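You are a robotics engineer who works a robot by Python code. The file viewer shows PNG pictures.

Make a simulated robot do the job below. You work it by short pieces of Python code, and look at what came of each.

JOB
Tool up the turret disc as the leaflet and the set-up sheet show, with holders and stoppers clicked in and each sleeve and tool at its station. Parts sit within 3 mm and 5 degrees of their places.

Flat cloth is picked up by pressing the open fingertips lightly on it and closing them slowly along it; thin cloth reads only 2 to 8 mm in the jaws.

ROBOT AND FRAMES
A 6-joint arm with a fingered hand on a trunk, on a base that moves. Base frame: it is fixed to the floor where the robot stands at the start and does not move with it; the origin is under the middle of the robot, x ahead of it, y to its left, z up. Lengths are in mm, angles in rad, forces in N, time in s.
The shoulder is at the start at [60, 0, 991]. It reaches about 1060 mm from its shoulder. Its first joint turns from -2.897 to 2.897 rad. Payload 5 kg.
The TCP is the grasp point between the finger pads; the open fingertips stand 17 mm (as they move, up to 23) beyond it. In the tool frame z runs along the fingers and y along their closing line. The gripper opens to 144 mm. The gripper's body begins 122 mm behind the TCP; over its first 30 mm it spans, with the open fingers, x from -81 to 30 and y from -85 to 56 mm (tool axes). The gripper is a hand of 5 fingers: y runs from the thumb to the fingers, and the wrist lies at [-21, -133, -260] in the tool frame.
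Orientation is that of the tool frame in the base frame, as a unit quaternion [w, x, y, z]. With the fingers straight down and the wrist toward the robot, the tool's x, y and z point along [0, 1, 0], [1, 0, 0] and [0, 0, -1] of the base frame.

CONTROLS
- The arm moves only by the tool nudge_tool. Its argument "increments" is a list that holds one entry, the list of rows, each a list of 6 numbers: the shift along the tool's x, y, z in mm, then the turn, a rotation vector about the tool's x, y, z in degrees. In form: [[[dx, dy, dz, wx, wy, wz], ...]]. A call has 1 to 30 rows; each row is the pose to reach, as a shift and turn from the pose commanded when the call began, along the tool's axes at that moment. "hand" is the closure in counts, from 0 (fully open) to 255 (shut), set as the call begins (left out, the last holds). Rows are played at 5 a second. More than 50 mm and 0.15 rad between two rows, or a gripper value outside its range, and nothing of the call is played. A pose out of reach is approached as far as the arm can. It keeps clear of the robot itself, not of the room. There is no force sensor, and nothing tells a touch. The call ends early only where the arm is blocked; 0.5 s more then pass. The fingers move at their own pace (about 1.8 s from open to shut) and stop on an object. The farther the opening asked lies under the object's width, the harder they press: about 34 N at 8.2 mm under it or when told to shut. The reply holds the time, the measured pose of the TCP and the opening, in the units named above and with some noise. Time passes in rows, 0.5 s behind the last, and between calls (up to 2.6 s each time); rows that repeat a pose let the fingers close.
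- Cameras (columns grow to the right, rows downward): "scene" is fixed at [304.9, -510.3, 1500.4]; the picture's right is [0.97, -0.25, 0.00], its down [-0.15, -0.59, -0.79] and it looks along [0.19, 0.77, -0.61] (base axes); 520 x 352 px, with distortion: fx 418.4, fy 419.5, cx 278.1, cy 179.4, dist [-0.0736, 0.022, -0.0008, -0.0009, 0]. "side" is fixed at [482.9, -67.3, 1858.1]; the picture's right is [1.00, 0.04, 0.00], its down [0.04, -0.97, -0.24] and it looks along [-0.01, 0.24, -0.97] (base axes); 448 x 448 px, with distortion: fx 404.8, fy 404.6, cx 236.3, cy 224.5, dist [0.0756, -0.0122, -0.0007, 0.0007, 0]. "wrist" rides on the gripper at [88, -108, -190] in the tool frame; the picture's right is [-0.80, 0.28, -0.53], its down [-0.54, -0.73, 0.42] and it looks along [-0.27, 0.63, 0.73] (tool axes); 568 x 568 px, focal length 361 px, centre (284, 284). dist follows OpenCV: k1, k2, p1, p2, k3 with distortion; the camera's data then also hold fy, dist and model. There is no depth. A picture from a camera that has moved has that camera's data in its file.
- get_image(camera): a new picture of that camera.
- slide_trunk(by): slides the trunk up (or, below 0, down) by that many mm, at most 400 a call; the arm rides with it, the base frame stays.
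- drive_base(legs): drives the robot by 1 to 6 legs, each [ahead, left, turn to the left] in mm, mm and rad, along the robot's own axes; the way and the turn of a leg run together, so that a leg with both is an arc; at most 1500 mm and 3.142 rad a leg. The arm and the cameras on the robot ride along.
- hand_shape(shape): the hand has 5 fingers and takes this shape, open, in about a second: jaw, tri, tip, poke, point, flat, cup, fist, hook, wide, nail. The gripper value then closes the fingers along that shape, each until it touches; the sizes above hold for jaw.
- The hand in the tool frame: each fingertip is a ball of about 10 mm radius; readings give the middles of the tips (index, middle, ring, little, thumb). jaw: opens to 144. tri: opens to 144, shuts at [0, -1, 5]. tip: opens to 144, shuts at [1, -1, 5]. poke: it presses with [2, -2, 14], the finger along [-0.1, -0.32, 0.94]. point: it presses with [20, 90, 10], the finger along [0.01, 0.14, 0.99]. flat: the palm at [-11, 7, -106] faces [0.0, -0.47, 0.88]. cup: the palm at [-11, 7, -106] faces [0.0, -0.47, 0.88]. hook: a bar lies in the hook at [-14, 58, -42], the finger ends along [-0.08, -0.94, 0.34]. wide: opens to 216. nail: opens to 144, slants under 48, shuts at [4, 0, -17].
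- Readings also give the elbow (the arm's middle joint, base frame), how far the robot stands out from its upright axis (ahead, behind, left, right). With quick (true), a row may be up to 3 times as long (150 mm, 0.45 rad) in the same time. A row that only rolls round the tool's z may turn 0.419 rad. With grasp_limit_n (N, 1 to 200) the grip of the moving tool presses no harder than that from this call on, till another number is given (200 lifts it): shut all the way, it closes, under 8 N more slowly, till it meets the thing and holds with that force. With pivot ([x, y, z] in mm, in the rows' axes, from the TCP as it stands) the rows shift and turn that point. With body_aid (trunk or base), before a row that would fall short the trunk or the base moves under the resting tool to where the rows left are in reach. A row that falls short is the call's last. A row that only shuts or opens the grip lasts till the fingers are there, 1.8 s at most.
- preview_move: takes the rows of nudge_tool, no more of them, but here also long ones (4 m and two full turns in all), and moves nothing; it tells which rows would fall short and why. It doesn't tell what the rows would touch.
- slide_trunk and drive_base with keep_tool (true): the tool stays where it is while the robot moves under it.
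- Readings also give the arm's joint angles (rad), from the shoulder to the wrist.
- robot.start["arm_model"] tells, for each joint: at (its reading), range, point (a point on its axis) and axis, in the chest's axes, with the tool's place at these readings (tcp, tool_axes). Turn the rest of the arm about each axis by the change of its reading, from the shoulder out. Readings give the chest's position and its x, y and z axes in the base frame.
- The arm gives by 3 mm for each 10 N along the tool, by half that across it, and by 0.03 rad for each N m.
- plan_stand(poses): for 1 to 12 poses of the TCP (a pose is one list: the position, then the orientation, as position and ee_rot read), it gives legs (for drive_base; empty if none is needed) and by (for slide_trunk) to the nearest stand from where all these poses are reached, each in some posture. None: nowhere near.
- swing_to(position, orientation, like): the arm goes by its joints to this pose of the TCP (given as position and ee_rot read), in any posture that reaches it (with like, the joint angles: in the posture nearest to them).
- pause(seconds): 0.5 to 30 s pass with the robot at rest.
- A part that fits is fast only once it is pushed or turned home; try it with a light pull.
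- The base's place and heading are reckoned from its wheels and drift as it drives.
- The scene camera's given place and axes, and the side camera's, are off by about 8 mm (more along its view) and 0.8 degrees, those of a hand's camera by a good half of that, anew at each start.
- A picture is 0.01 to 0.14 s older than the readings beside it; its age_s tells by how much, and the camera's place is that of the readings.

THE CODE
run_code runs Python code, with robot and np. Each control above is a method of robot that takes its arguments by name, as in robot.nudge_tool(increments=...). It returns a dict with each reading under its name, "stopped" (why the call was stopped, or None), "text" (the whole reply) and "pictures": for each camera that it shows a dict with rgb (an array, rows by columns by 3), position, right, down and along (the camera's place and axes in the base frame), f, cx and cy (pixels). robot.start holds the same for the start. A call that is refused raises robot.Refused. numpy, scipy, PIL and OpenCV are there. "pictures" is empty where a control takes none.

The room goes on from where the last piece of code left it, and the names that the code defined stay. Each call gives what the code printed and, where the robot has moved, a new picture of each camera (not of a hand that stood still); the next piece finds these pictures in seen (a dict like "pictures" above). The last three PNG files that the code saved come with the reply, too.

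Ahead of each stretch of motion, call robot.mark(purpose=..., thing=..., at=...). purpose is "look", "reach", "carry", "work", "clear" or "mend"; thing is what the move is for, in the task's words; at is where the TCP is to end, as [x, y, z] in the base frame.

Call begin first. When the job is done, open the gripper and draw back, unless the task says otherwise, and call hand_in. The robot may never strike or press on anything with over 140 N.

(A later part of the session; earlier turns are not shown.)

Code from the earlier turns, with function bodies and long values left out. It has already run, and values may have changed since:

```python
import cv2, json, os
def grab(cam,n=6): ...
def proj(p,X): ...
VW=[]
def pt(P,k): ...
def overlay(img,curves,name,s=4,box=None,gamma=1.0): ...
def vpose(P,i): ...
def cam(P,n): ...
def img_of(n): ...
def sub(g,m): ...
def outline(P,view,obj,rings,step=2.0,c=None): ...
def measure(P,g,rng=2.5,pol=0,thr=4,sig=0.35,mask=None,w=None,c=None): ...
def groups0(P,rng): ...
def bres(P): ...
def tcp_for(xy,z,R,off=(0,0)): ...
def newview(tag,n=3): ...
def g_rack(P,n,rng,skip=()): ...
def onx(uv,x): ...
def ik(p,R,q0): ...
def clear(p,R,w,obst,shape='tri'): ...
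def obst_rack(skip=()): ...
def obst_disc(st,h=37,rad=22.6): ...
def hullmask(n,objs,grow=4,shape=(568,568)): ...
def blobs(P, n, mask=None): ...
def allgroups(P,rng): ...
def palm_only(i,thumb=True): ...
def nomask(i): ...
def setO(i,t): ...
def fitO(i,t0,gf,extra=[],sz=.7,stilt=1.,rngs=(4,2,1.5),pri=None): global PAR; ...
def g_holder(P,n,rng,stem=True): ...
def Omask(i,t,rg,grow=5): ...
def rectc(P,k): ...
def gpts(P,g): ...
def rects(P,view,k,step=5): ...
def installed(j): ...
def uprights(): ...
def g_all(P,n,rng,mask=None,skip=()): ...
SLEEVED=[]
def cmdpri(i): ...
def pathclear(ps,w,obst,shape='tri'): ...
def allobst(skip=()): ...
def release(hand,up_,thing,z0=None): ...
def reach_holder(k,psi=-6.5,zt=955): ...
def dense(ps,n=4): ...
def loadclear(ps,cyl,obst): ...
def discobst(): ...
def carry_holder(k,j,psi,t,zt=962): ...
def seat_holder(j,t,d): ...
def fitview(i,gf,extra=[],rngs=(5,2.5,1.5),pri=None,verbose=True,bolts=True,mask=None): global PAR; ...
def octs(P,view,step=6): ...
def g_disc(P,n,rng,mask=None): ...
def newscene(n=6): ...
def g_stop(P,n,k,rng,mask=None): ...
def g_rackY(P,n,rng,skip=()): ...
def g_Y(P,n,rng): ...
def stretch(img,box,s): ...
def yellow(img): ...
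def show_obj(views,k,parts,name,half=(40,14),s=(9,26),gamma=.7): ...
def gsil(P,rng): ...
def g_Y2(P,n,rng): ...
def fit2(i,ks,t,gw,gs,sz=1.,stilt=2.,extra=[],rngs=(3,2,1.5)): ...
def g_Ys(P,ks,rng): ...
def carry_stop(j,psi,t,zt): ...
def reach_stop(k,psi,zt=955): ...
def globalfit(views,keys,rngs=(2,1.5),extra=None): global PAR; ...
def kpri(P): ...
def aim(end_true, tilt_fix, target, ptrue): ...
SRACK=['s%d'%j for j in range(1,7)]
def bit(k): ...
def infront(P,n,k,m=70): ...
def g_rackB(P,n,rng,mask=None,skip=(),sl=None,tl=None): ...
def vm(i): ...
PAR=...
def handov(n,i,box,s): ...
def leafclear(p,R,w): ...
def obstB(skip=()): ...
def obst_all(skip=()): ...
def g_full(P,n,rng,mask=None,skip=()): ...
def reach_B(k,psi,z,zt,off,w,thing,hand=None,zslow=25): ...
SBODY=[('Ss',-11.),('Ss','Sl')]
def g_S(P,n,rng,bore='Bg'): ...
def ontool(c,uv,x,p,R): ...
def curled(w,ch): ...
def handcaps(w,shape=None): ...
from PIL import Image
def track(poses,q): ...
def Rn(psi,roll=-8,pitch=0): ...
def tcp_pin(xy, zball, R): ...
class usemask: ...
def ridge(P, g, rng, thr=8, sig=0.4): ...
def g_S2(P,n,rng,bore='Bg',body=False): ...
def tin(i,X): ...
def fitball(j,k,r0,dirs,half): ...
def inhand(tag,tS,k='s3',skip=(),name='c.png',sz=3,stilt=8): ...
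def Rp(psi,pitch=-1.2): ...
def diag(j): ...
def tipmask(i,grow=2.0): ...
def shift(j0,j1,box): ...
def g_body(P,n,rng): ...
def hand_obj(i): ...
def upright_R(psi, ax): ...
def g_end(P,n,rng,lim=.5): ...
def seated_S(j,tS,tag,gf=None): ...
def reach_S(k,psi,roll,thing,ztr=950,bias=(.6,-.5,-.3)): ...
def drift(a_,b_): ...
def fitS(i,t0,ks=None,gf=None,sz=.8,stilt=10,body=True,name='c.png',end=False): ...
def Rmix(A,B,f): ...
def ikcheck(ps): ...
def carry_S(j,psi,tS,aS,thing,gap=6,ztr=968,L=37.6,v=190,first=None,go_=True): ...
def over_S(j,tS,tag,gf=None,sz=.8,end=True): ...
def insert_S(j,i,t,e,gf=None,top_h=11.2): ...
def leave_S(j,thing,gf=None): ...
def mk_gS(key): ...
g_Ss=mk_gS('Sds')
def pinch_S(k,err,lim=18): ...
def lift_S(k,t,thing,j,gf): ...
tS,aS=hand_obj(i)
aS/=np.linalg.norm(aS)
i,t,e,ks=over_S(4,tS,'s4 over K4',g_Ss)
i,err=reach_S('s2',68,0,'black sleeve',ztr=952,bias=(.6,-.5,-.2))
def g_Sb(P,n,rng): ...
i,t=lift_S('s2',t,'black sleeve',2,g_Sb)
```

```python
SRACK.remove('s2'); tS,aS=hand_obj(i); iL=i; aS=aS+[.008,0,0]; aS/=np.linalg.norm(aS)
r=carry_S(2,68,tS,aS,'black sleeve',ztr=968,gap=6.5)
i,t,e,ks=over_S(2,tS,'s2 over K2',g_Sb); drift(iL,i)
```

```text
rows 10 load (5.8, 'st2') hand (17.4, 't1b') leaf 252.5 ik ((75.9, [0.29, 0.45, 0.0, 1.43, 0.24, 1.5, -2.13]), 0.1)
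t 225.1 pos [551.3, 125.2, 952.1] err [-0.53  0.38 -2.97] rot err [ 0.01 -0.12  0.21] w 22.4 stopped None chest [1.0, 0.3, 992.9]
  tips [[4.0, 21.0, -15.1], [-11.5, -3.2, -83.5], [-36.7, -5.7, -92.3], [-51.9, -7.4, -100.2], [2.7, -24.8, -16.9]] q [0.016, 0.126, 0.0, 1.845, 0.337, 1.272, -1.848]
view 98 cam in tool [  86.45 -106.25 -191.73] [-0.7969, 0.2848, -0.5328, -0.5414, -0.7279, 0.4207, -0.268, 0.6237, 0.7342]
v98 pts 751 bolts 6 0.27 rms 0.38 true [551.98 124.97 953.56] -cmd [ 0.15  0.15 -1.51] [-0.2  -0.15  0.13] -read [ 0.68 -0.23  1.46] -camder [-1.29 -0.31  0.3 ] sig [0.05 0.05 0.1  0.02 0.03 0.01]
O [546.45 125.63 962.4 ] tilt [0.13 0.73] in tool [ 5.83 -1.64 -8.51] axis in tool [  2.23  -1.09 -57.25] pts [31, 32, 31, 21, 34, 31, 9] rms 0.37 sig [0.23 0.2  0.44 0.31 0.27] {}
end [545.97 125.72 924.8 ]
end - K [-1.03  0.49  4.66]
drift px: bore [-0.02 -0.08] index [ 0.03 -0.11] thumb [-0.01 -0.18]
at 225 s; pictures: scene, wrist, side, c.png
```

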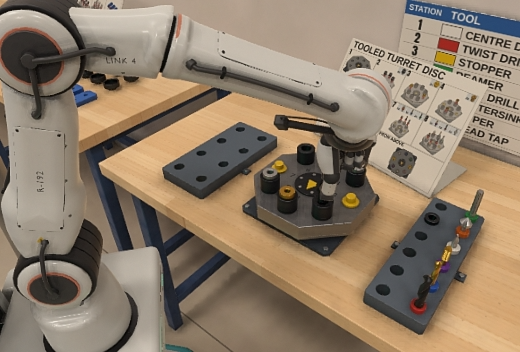

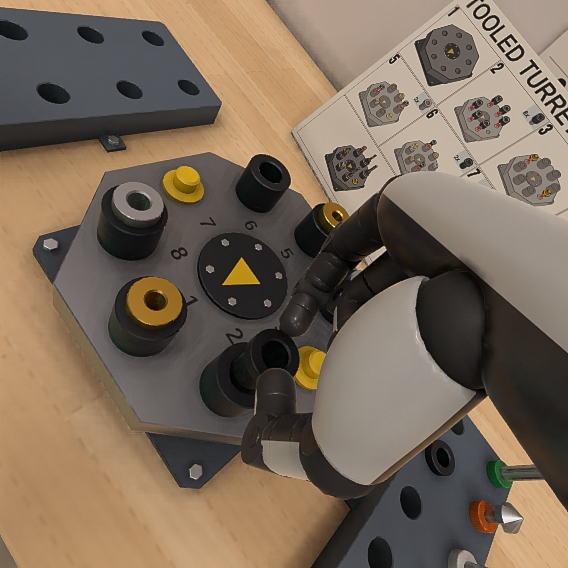

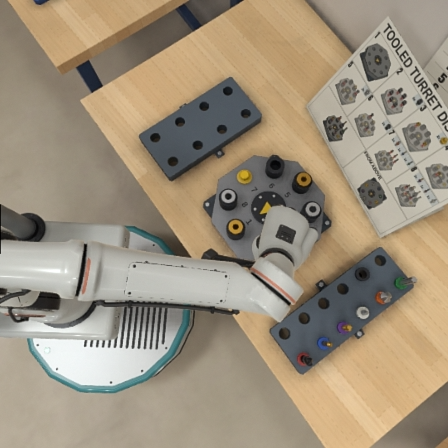

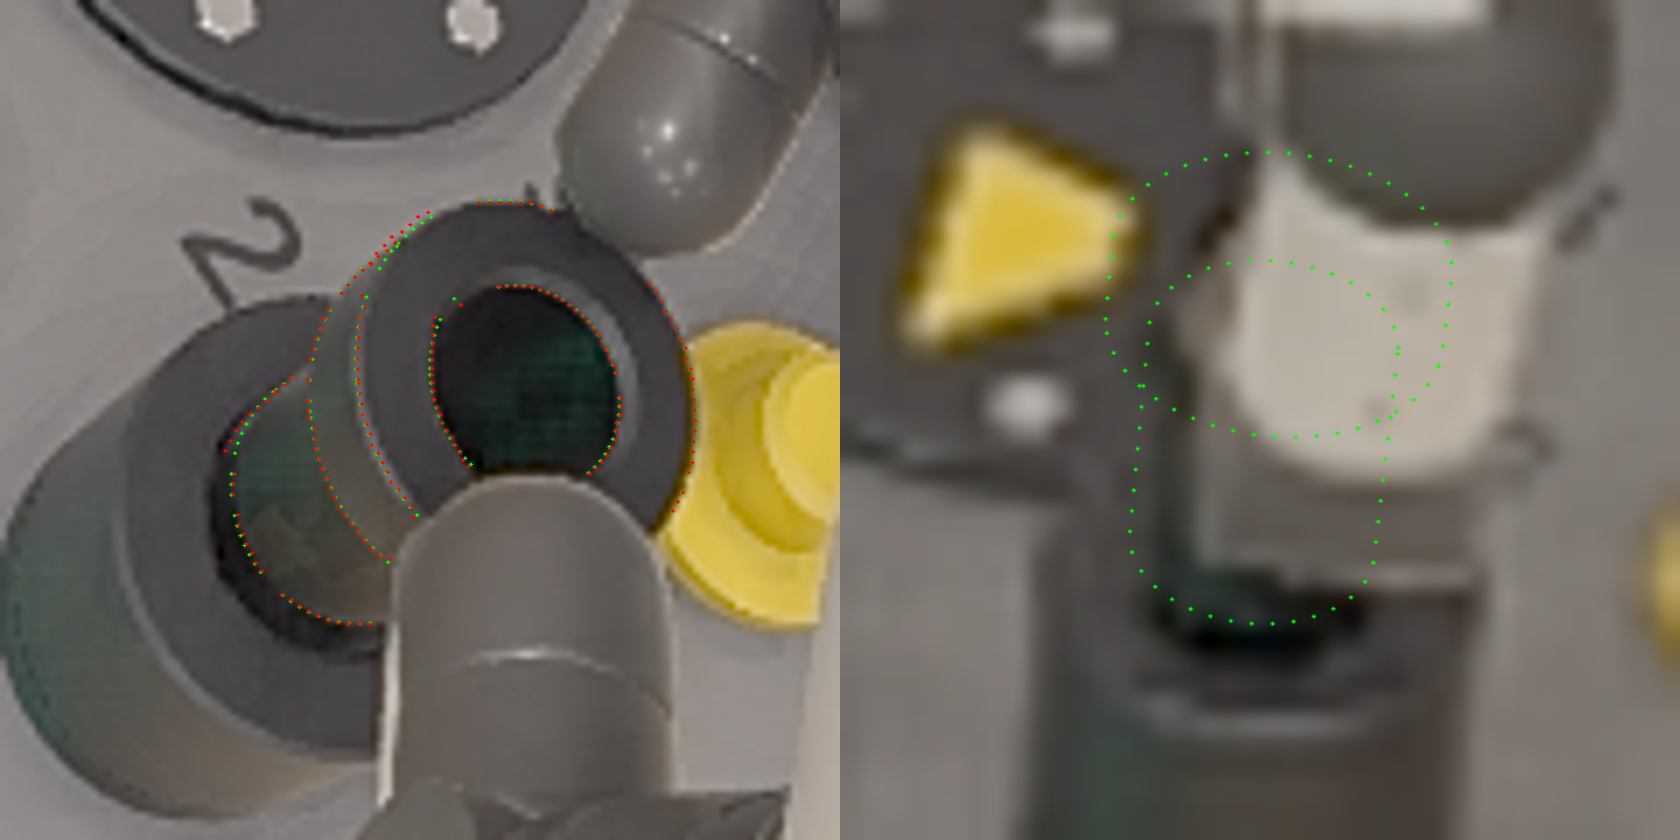

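```python
i,t=insert_S(2,i,t,e,g_Sb,top_h=10.9)
assert PAR['Oz']-PAR['zK']<12.6
SLEEVED.append(2)
leave_S(2,'black sleeve',g_Sb)
i,err=reach_S('s5',70,0,'black sleeve',ztr=952,bias=(.7,-.5,-.6))
```

```text
t 226.1 pos [552.2, 123.6, 942.6] err [-0.29 -0.79 -1.88] rot err [-0.25  0.45  0.09] w 22.6 stopped None chest [1.0, 0.3, 992.8]
  tips [[4.0, 21.0, -15.1], [-11.5, -3.2, -83.5], [-36.7, -5.7, -92.3], [-51.9, -7.4, -100.2], [3.8, -26.2, -17.1]] q [0.016, 0.131, 0.0, 1.862, 0.356, 1.243, -1.862]
view 99 cam in tool [  87.55 -107.4  -190.5 ] [-0.7947, 0.2819, -0.5376, -0.5437, -0.7245, 0.4238, -0.27, 0.629, 0.729]
v99 pts 744 bolts 6 0.23 rms 0.40 true [552.63 124.2  943.75] -cmd [ 0.14 -0.19 -0.73] [-0.18  0.15  0.15] -read [0.43 0.6  1.15] -camder [-1.13  0.09  0.14] sig [0.05 0.05 0.09 0.02 0.03 0.01]
O [546.82 124.84 952.74] tilt [-0.63  0.84] in tool [ 6.02 -1.74 -8.7 ] axis in tool [  1.98  -0.28 -57.27] pts [32, 32, 28, 19, 28] rms 0.39 sig [0.27 0.23 0.5  1.01 0.63] {}
z offsets -1.5050721466938057 -0.7325356601957083 in hand moved [ 0.19 -0.11 -0.19]
top [-0.07 -0.37 32.5 ] move [  0.05   0.26 -22.3 ]
t 227.2 pos [552.4, 124.6, 921.7] err [-0.14 -0.05 -0.48] rot err [-0.25  0.45  0.09] w 22.6 stopped None chest [0.9, 0.2, 993.0]
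  tips [[4.0, 21.0, -15.1], [-11.5, -3.2, -83.5], [-36.7, -5.7, -92.3], [-51.9, -7.4, -100.2], [3.8, -26.2, -17.1]] q [0.016, 0.152, 0.0, 1.894, 0.391, 1.196, -1.883]
view 100 cam in tool [  86.98 -109.43 -189.18] [-0.7958, 0.2818, -0.536, -0.543, -0.7238, 0.4258, -0.268, 0.6298, 0.729]
v100 pts 703 bolts 4 0.31 rms 0.37 true [552.33 124.59 922.3 ] -cmd [-0.21 -0.06  0.12] [-0.22  0.21  0.09] -read [-0.07 -0.01  0.6 ] -camder [-0.95  1.19  0.97] sig [0.04 0.05 0.09 0.02 0.02 0.01]
O [546.79 125.25 930.9 ] tilt [0.06 0.52] in tool [ 5.76 -1.64 -8.32] axis in tool [  2.05  -1.11 -57.25] pts [29, 32, 31, 18, 32] rms 0.28 sig [0.27 0.21 0.52 0.96 0.59] {}
top over holder [-0.21  0.02 10.77]
t 229.4 pos [551.9, 125.0, 949.6] err [-0.64  0.35 -0.58] rot err [-0.06  0.18  0.1 ] w 42.4 stopped None chest [0.9, 0.3, 992.9]
  tips [[2.9, 32.5, -15.2], [-12.7, -5.0, -66.8], [-34.8, -10.4, -79.4], [-51.7, -10.2, -88.1], [2.0, -32.6, -17.5]] q [0.014, 0.124, 0.0, 1.859, 0.349, 1.251, -1.855]
view 101 cam in tool [  87.39 -106.41 -188.36] [-0.7957, 0.2857, -0.534, -0.5436, -0.7258, 0.4217, -0.2671, 0.6258, 0.7328]
v101 pts 707 bolts 6 0.18 rms 0.39 true [552.26 124.93 949.29] -cmd [-0.28  0.28 -0.89] [-0.2   0.01  0.1 ] -read [ 0.36 -0.07 -0.31] -camder [-0.65 -0.94  1.55] sig [0.05 0.06 0.1  0.02 0.03 0.01]
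O [546.89 125.05 930.42] tilt [0.9  0.74] in tool [ 4.24 -1.51 19.1 ] axis in tool [  1.37  -1.71 -57.26] pts [27, 35, 29, 25, 26] rms 0.33 sig [0.27 0.21 0.6  0.97 0.75] {}
top over holder [-0.11 -0.17 10.28]
rows 11 clear (12.3, 't6b') leaf 66.7 q [ 0.08  0.93  0.    0.88  0.25  1.45 -1.92] 0.0 48
t 232.0 pos [798.0, 75.6, 852.6] err [-0.05  0.16 -0.7 ] rot err [0.02 0.11 0.08] w 42.3 stopped None chest [2.8, 1.2, 993.9]
  tips [[2.9, 32.5, -15.2], [-12.7, -5.0, -66.8], [-34.8, -10.4, -79.4], [-51.7, -10.2, -88.1], [2.0, -32.6, -17.5]] q [0.08, 0.927, 0.0, 0.887, 0.251, 1.442, -1.918]
view 102 cam in tool [  87.13 -106.71 -189.39] [-0.7964, 0.2851, -0.5334, -0.5423, -0.7272, 0.4209, -0.2679, 0.6244, 0.7337]
v102 pts 264 bolts 0 0.00 rms 0.36 true [798.93  74.32 853.2 ] -cmd [ 0.87 -1.13 -0.1 ] [-0.4   0.14 -0.07] -read [ 0.93 -1.28  0.6 ] -camder [-0.26 -1.41  1.55] sig [0.07 0.07 0.13 0.07 0.06 0.03]
to go [-0.19  0.59 -0.5 ] s5 in tool [  4.58  -0.85 -10.28]
at 232 s; pictures: scene, wrist, side, c.png
```

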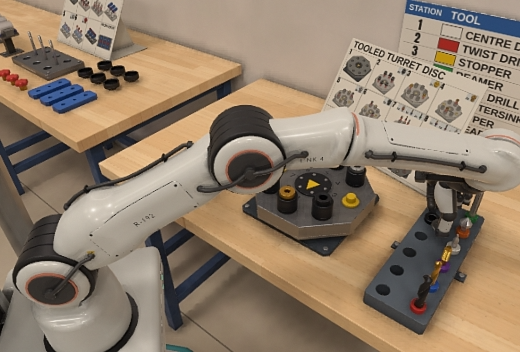

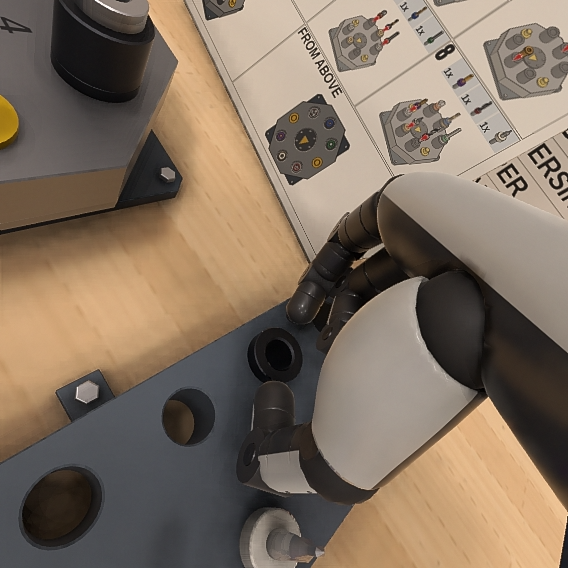

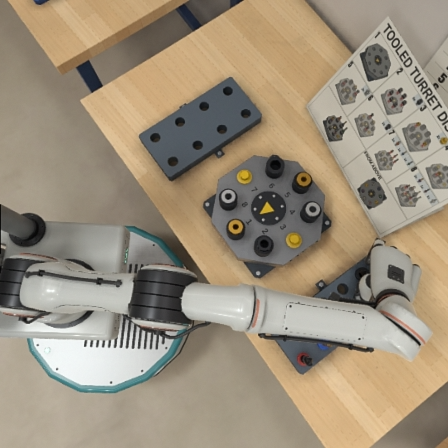

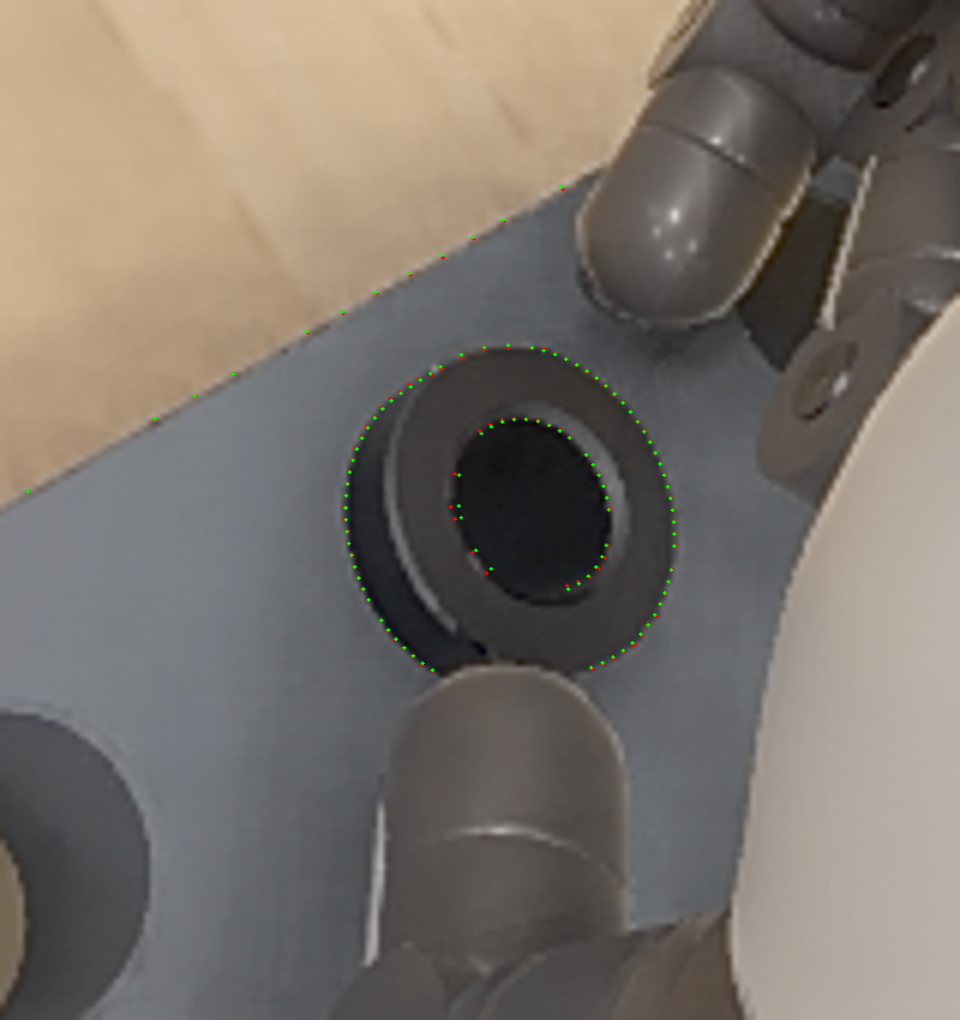

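```python
i,t=pinch_S('s5',err); assert t[2]<-9.0
i,t=lift_S('s5',t,'black sleeve',6,g_Sb)
```

```text
t 234.2 pos [799.4, 75.3, 853.3] err [ 1.53 -0.73  0.5 ] rot err [ 0.11 -0.02 -0.04] w 25.6 stopped None chest [2.8, 1.1, 993.9]
  tips [[4.3, 20.5, -17.6], [-13.1, -4.8, -72.1], [-35.5, -9.4, -84.1], [-51.7, -10.7, -91.9], [3.1, -27.0, -17.7]] q [0.08, 0.923, 0.0, 0.888, 0.253, 1.442, -1.918]
view 103 cam in tool [  87.84 -106.57 -190.08] [-0.7955, 0.2871, -0.5336, -0.5442, -0.7259, 0.4207, -0.2665, 0.625, 0.7337]
v103 pts 215 bolts 0 0.00 rms 0.47 true [799.03  74.58 854.96] -cmd [ 1.16 -1.45  2.17] [ 0.21 -0.55 -0.15] -read [-0.37 -0.72  1.66] -camder [-0.79 -1.49  1.91] sig [0.11 0.09 0.18 0.12 0.09 0.04]
in tool [ 4.52 -1.01 -8.56]
Traceback (most recent call last):
  File "code140", line 2, in <module>
    i,t=pinch_S('s5',err); assert t[2]<-9.0
                                  ^^^^^^^^^
AssertionError
at 234 s; pictures: scene, wrist, side
```

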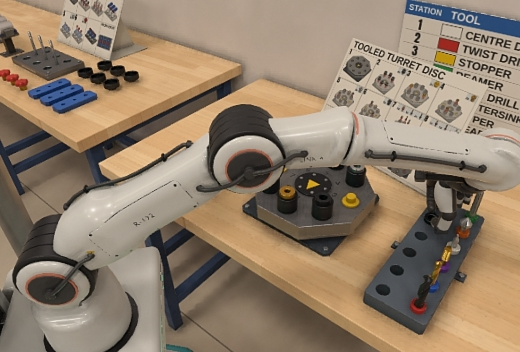

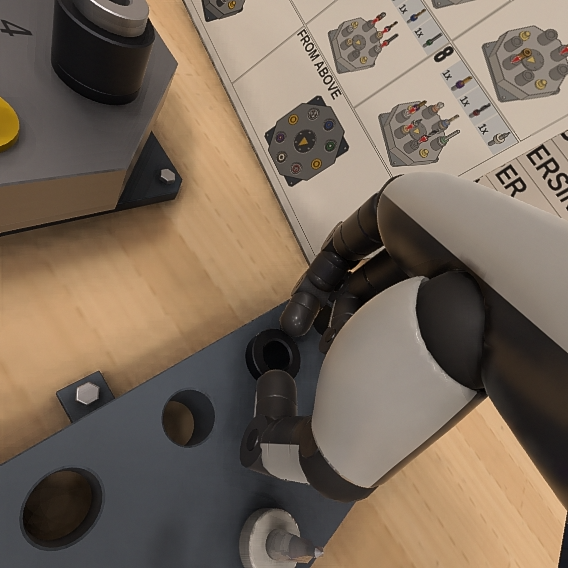

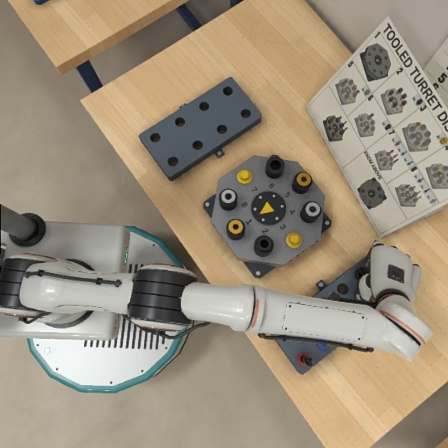

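```python
i=len(VW)-1
print('vs s2 pinched',shift(96,i,(256,334,296,368)),'vs s2 lifted',shift(97,i,(256,334,296,368)),'102 vs 103 rack',shift(102,103,(160,380,220,450)),shift(102,103,(60,375,115,415)),shift(102,103,(150,160,185,190)))
Gs,t=fitO(i,np.array([4.6,-1.2,-9.5]),g_Sb,[],sz=1,stilt=.5,rngs=(3,2,1.5))
Image.fromarray(np.hstack([overlay(img_of('v%d'%j),[],None,7,(232,295,322,400),.5) for j in (96,i,97)])).save('c.png')
```

```text
vs s2 pinched [-1.31  0.9 ] vs s2 lifted [ 0.64 -0.11] 102 vs 103 rack [-0.06  0.93] [0.26 1.06] [-0.16  1.65]
O [792.77  74.21 865.4 ] tilt [ 0.07 -0.32] in tool [  5.67  -2.43 -10.5 ] axis in tool [ -0.16   0.21 -57.3 ] pts [32, 33, 27, 16, 34] rms 0.35 sig [0.46 0.34 0.76 0.45 0.48] {}
at 234 s; pictures: c.png
```

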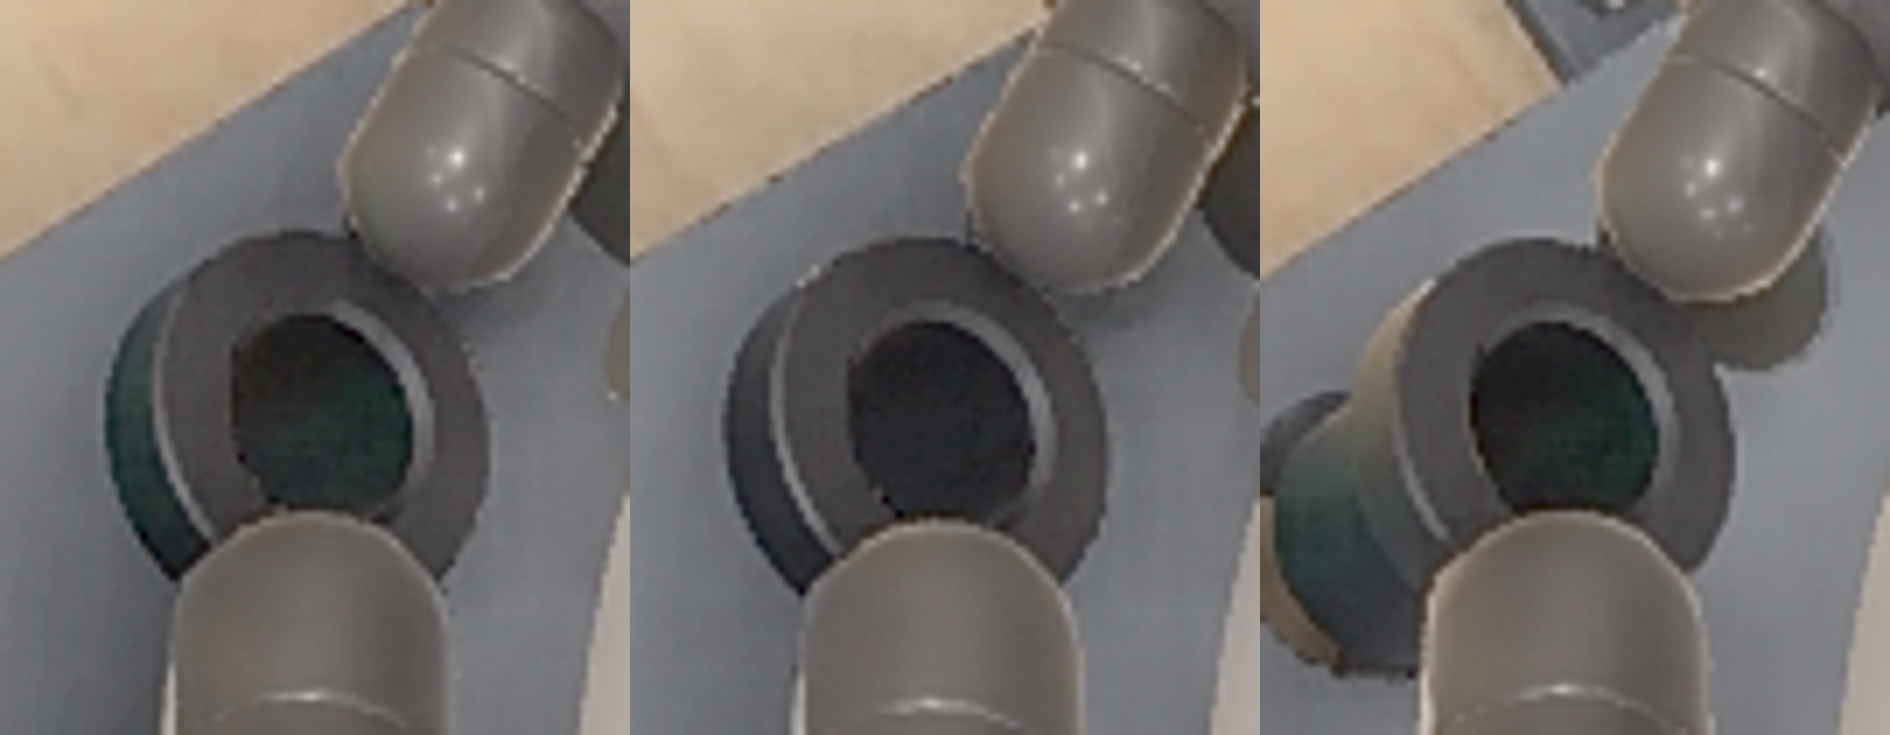

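View /workdir/runs/start0/c.png

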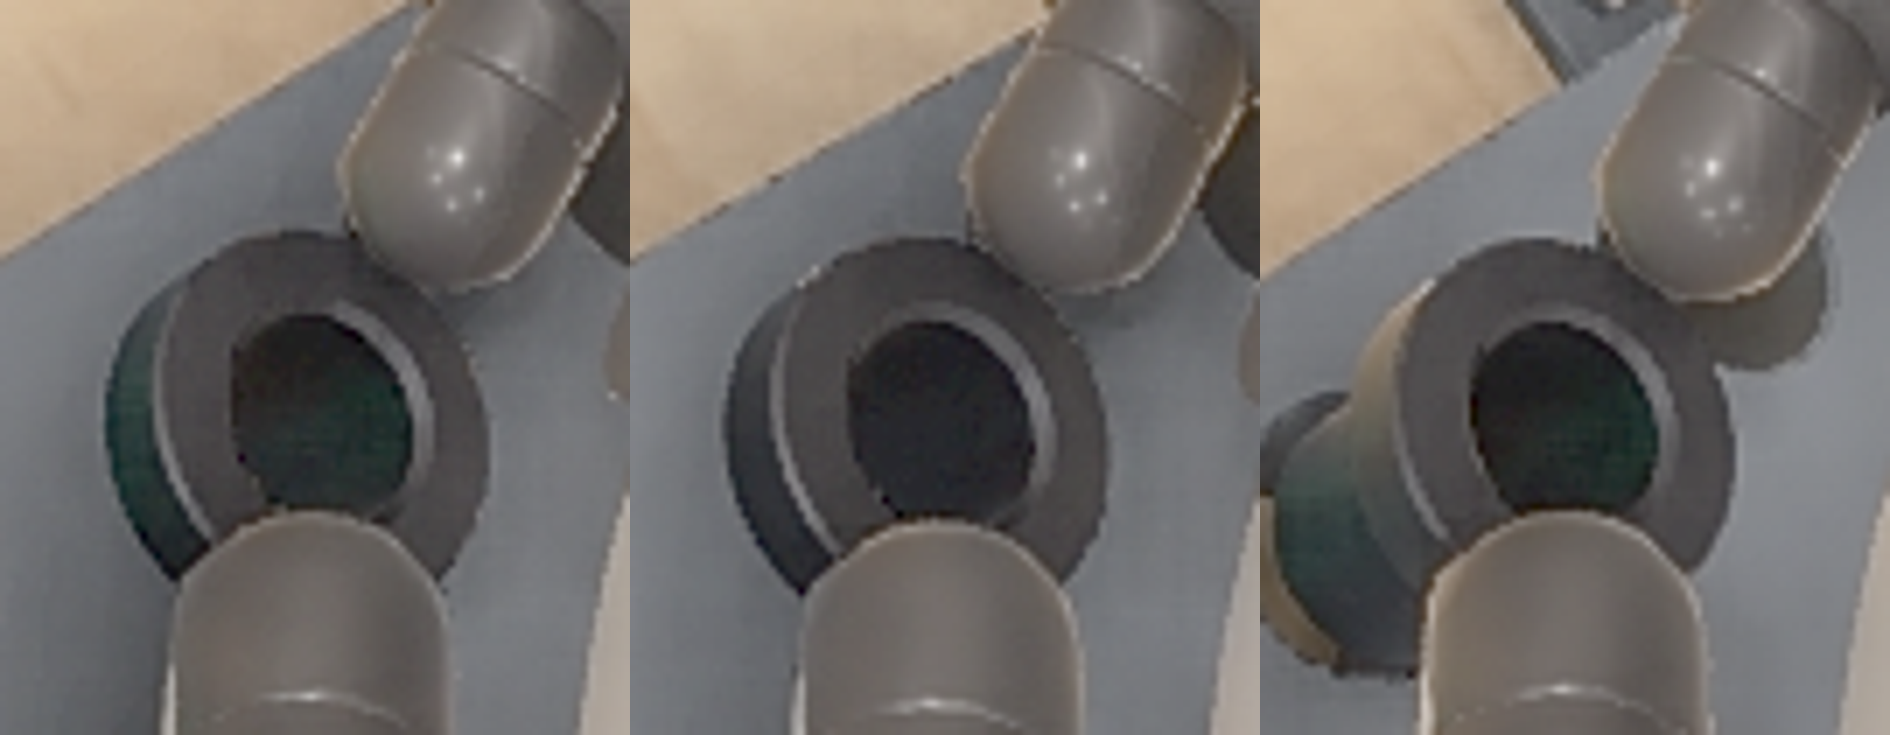

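```python
i,t=lift_S('s5',np.array([5.1,-1.6,-9.6]),'black sleeve',6,g_Sb); drift(97,i)
```

```text
t 235.8 pos [797.2, 75.4, 885.5] err [-1.07 -0.63 -1.3 ] rot err [-0.    0.    0.08] w 22.2 stopped None chest [2.9, 1.2, 993.9]
  tips [[4.0, 20.7, -14.3], [-11.4, -3.6, -79.0], [-36.0, -7.6, -89.7], [-51.9, -9.3, -96.7], [3.3, -26.0, -17.0]] q [0.08, 0.906, 0.0, 0.841, 0.213, 1.508, -1.901]
view 104 cam in tool [  85.04 -105.49 -189.3 ] [-0.7977, 0.2838, -0.5321, -0.5408, -0.7271, 0.423, -0.2668, 0.6251, 0.7335]
v104 pts 239 bolts 0 0.00 rms 0.38 true [798.73  75.21 886.65] -cmd [ 0.47 -0.82 -0.14] [-0.24  0.03 -0.02] -read [ 1.53 -0.19  1.15] -camder [-1.78 -1.02  2.25] sig [0.06 0.06 0.11 0.05 0.07 0.02]
O [792.77  75.65 895.16] tilt [-2.9  -2.71] in tool [ 5.75 -1.66 -8.5 ] axis in tool [  3.48   1.57 -57.17] pts [28, 33, 30, 22, 20, 24, 6] rms 0.45 sig [0.27 0.21 0.45 0.39 0.27] {}
end [794.54  73.75 857.65]
drift px: bore [-0.2   0.13] index [-0.54  0.72] thumb [0.03 0.19]
at 236 s; pictures: scene, wrist, side, c.png
```

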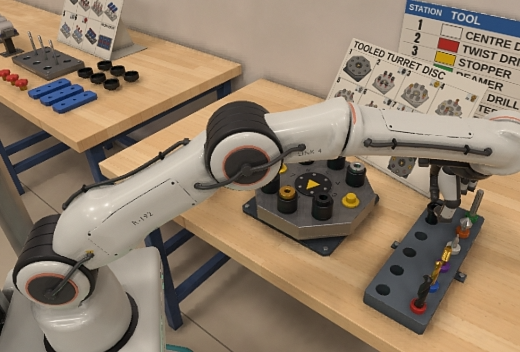

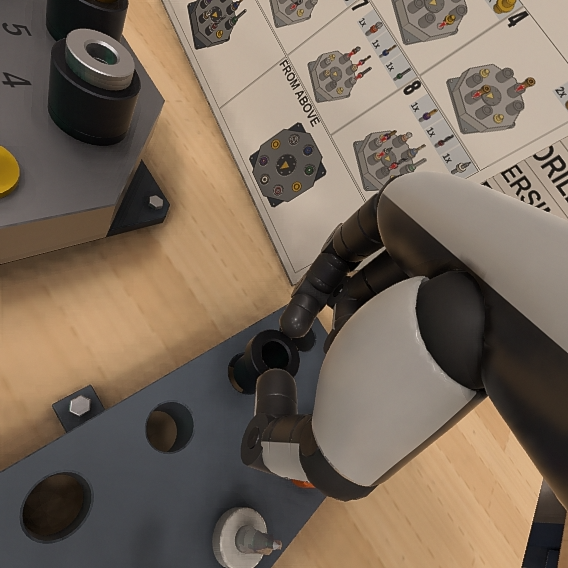

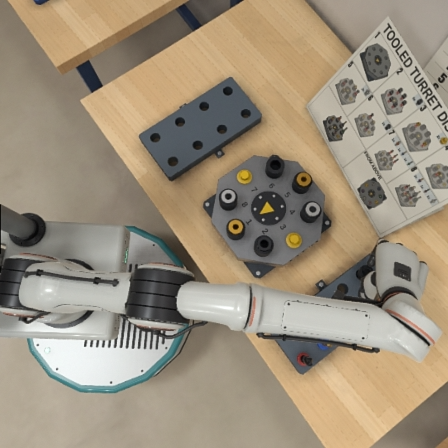

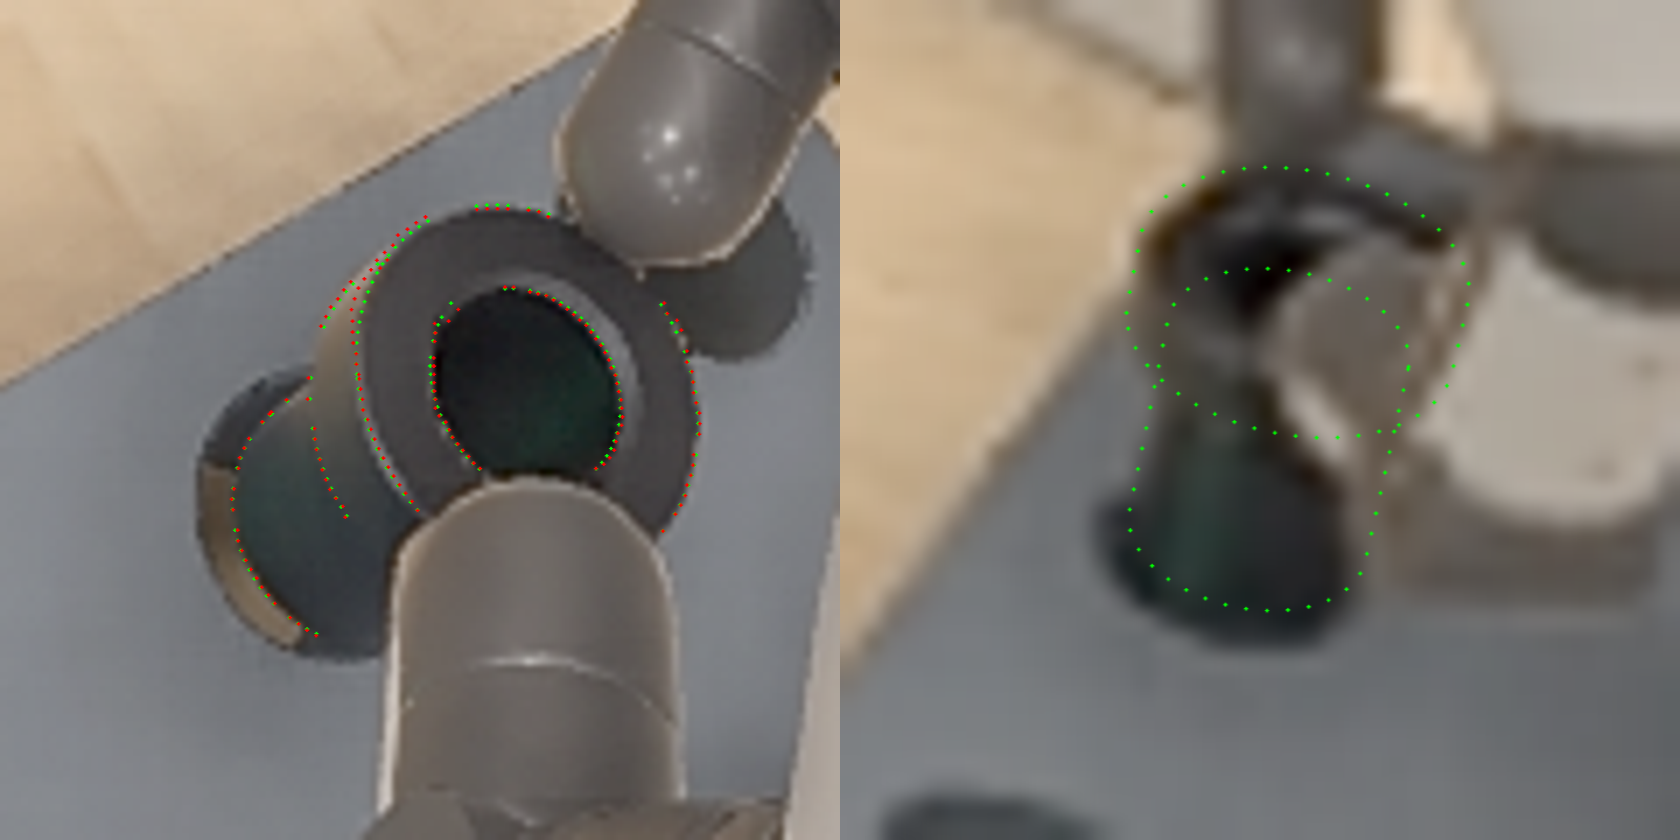

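```python
SRACK.remove('s5'); tS,aS=hand_obj(i); iL=i
r=carry_S(6,62,tS,aS,'black sleeve',ztr=976,gap=7,first=lambda a,R0,R:[(a+[-3,2,30],R0,110),(np.array([772,105,976.]),Rmix(R0,R,.15))])
i,t,e,ks=over_S(6,tS,'s5 over K6',g_Sb); drift(iL,i)
```

```text
rows 14 load (6.3, 'st6') hand (15.1, 't6b') leaf 92.4 ik ((43.4, [0.08, 0.89, 0.0, 0.8, 0.18, 1.56, -1.88]), 0.15)
t 239.7 pos [575.1, 324.7, 955.6] err [ 0.56 -2.21 -0.35] rot err [0.1  0.19 0.21] w 21.6 stopped None chest [1.5, 1.1, 991.4]
  tips [[2.9, 21.4, -14.8], [-12.5, -4.3, -83.5], [-35.7, -5.2, -92.8], [-53.3, -7.9, -100.1], [3.3, -26.0, -17.0]] q [-0.363, 0.234, 0.0, 1.721, 0.431, 0.934, -1.337]
view 105 cam in tool [  88.36 -105.58 -190.66] [-0.7945, 0.2842, -0.5366, -0.5442, -0.7252, 0.4217, -0.2693, 0.6271, 0.7309]
v105 pts 348 bolts 3 0.35 rms 0.24 true [575.3  326.06 955.83] -cmd [ 0.76 -0.84 -0.12] [ 0.06 -0.08  0.33] -read [0.2  1.36 0.23] -camder [-1.19 -0.56 -0.73] sig [0.08 0.04 0.09 0.04 0.06 0.02]
O [569.75 326.83 964.77] tilt [-2.37 -1.1 ] in tool [ 5.8  -1.64 -8.66] axis in tool [  5.5    3.24 -56.94] pts [36, 31, 30, 21, 24, 20, 13] rms 0.36 sig [0.26 0.19 0.43 0.49 0.29] {}
end [570.47 325.28 927.21]
end - K [ 0.73 -2.41  7.07]
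drift px: bore [0.23 0.01] index [0.45 0.4 ] thumb [0.06 0.02]
at 240 s; pictures: scene, wrist, side, c.png
```

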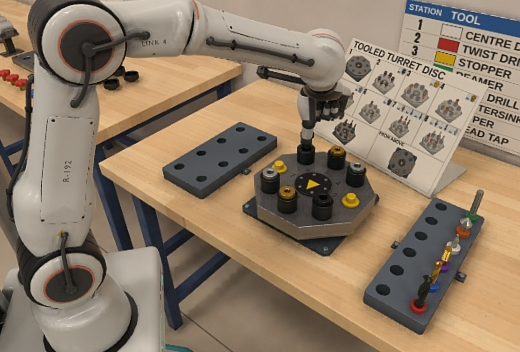

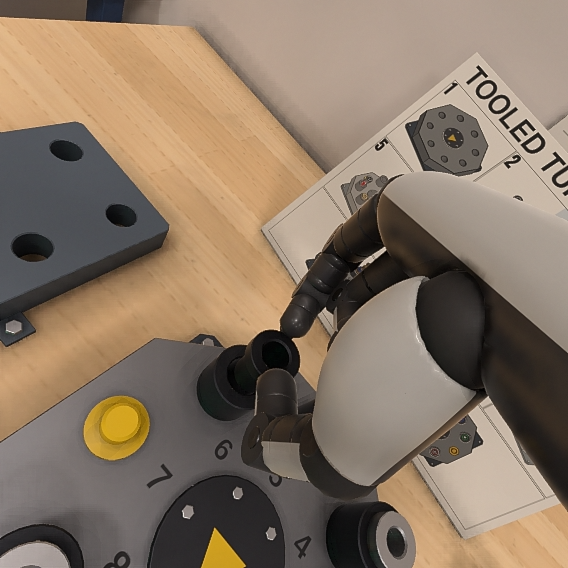

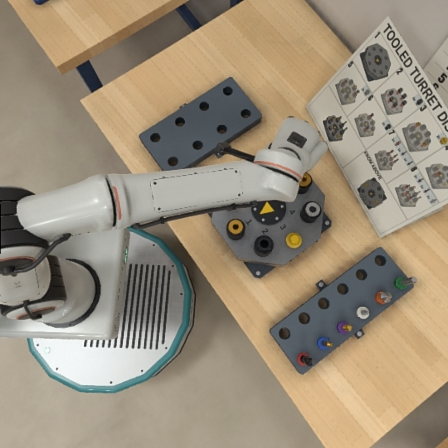

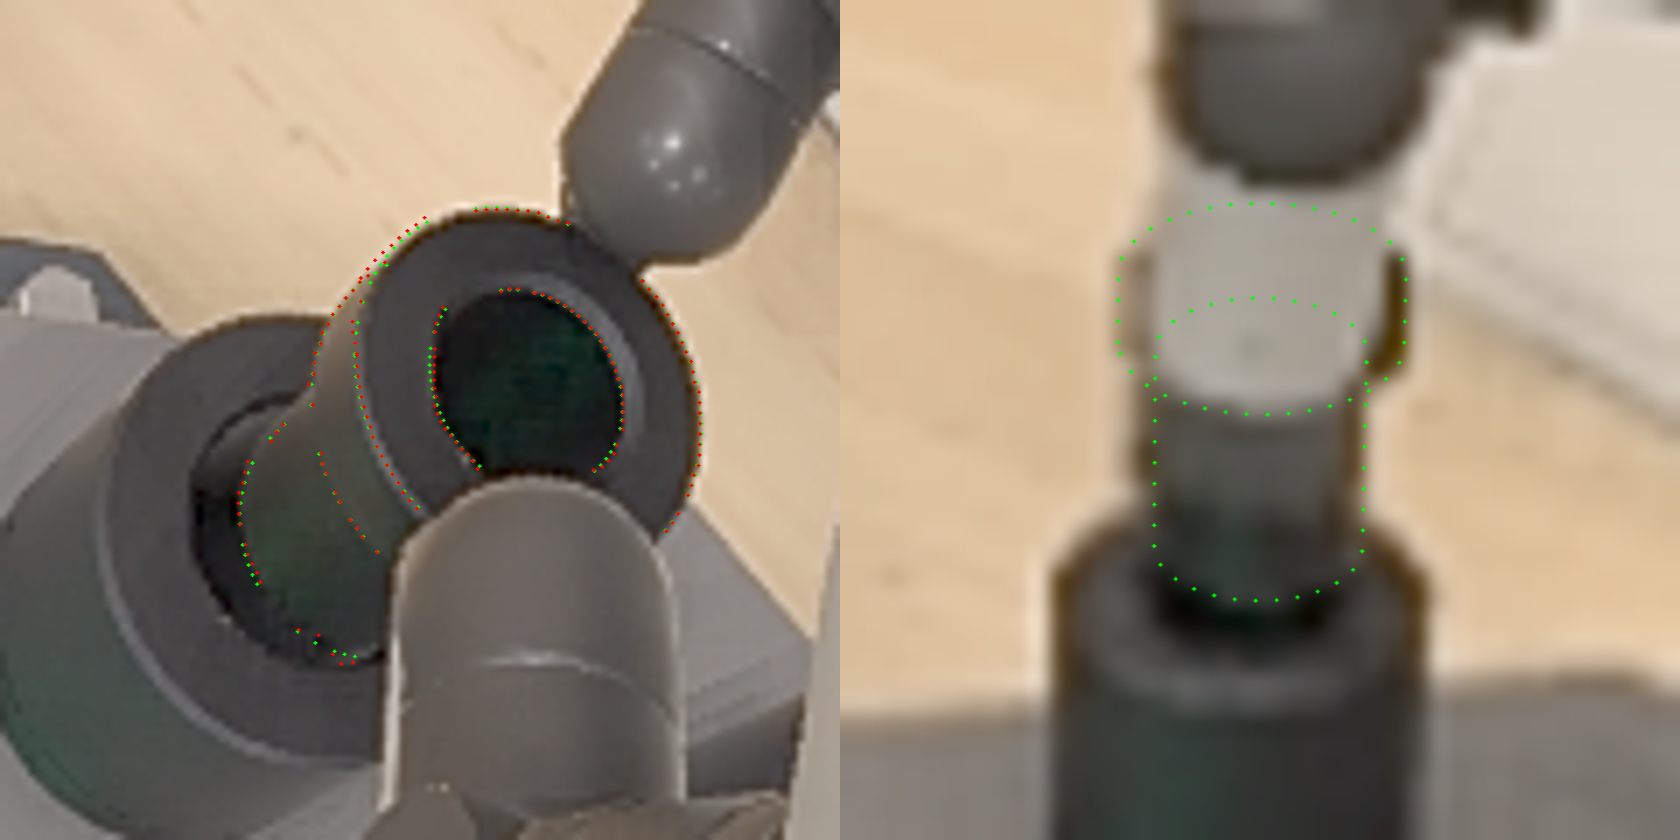

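```python
n='v%d'%i; c=cam(PAR,n); A=np.mean([grab('wrist',8)['rgb'].astype(float) for _ in range(2)],0)
def enh(A,box,s,lo,hi,pts=()):
    x0,y0,x1,y1=box; B=cv2.resize(np.clip((A[y0:y1,x0:x1]-lo)/(hi-lo),0,1).astype(np.float32),None,fx=s,fy=s,interpolation=cv2.INTER_CUBIC); B=(np.clip(B,0,1)**.7*255).astype(np.uint8).copy()
    for uv,col in pts:
        for u in uv: cv2.circle(B,(int((u[0]-x0)*s),int((u[1]-y0)*s)),1,col,-1)
    return B
P0=dict(PAR); p,Rv=vpose(PAR,i); a0=Rv@aS; P0.update(Otx=-np.degrees(a0[1]),Oty=np.degrees(a0[0])); print(P0['Otx'],P0['Oty'])
pts=[(proj(c,gpts(PAR,outline(PAR,n,'O',SBODY,1.5))),(255,0,0)),(proj(c,gpts(P0,outline(P0,n,'O',SBODY,1.5))),(0,255,255))]
Image.fromarray(np.hstack([enh(A,(218,340,274,404),14,0,45),enh(A,(218,340,274,404),14,0,45,pts)])).save('c.png')
```

```text
0.05723205721287857 -0.07833437560284308
at 240 s; pictures: c.png
```

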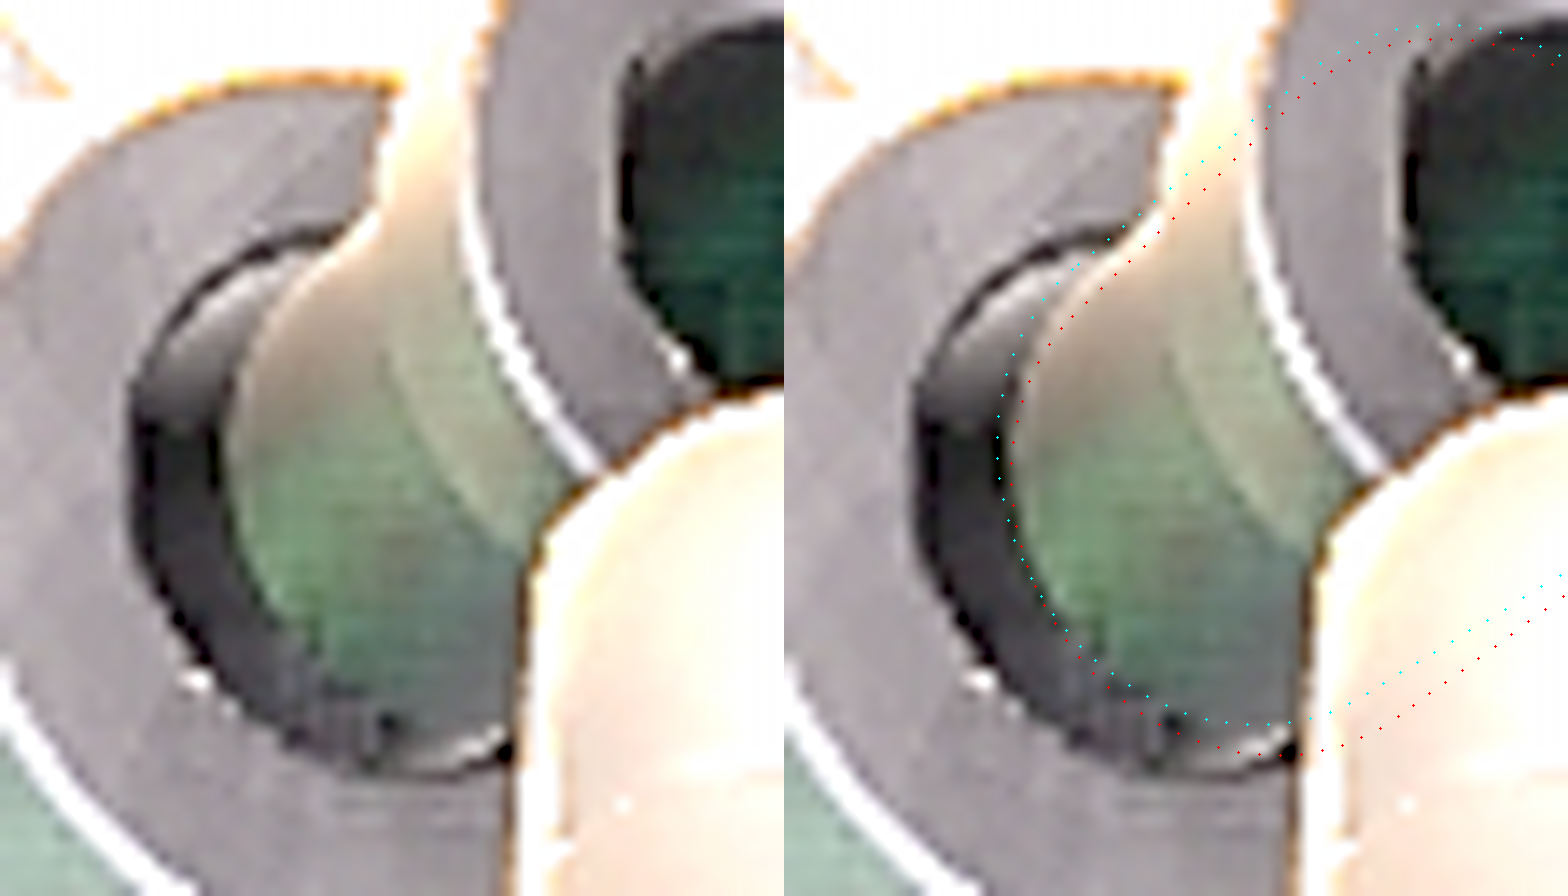

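```python
K=pt(PAR,'K6'); e=np.r_[K[:2],PAR['zK']]+[.6,-1.3,7.]; PAR.update(Otx=-.8,Oty=-.9)
i,t=insert_S(6,i,t,e,g_Sb,top_h=10.9)
```

```text
t 241.0 pos [574.8, 326.9, 941.7] err [ 0.41 -0.91 -1.16] rot err [-0.2  -0.12  0.08] w 22.0 stopped None chest [1.5, 1.2, 991.4]
  tips [[2.9, 21.4, -14.8], [-12.5, -4.3, -83.5], [-35.7, -5.2, -92.8], [-53.3, -7.9, -100.1], [3.3, -26.0, -17.0]] q [-0.358, 0.25, 0.0, 1.737, 0.468, 0.918, -1.358]
view 106 cam in tool [  87.1  -107.03 -191.04] [-0.7972, 0.2822, -0.5338, -0.5411, -0.726, 0.4244, -0.2678, 0.6272, 0.7314]
v106 pts 335 bolts 3 0.36 rms 0.26 true [574.65 326.9  942.33] -cmd [ 0.26 -0.91 -0.53] [-0.16 -0.2   0.02] -read [-0.15 -0.    0.63] -camder [-1.53 -0.25 -0.36] sig [0.07 0.04 0.09 0.04 0.06 0.02]
O [569.07 327.54 951.57] tilt [-1.86 -0.22] in tool [ 5.92 -1.76 -8.87] axis in tool [  5.45   3.35 -56.94] pts [33, 33, 29, 20, 30] rms 0.37 sig [0.29 0.23 0.5  0.99 0.59] {}
z offsets -0.1184657825914428 -0.5326606683350974 in hand moved [ 0.13 -0.12 -0.22]
top [-0.59 -0.11 31.32] move [  0.41   0.08 -21.12]
t 242.1 pos [575.5, 327.4, 921.9] err [ 0.69 -0.48  0.16] rot err [-0.2  -0.12  0.08] w 22.0 stopped None chest [1.2, 1.1, 991.5]
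  tips [[3.7, 20.2, -15.5], [-12.5, -4.3, -83.5], [-35.7, -5.2, -92.8], [-53.3, -7.9, -100.1], [2.4, -25.4, -17.1]] q [-0.358, 0.271, 0.0, 1.761, 0.511, 0.876, -1.389]
view 107 cam in tool [  88.09 -107.77 -189.58] [-0.7974, 0.2824, -0.5333, -0.5416, -0.7249, 0.4258, -0.2663, 0.6283, 0.7309]
v107 pts 353 bolts 3 0.46 rms 0.26 true [574.84 327.06 922.18] -cmd [ 0.03 -0.82  0.44] [-0.13 -0.2   0.  ] -read [-0.66 -0.34  0.28] -camder [-0.62 -0.92  0.62] sig [0.05 0.03 0.07 0.03 0.05 0.02]
O [569.85 327.51 931.04] tilt [-0.37  0.78] in tool [ 5.29 -1.67 -8.53] axis in tool [  3.88   2.52 -57.11] pts [27, 34, 29, 18, 28] rms 0.37 sig [0.28 0.22 0.49 0.9  0.58] {}
top over holder [ 0.11 -0.18 10.9 ]
at 242 s; pictures: scene, wrist, side, c.png
```

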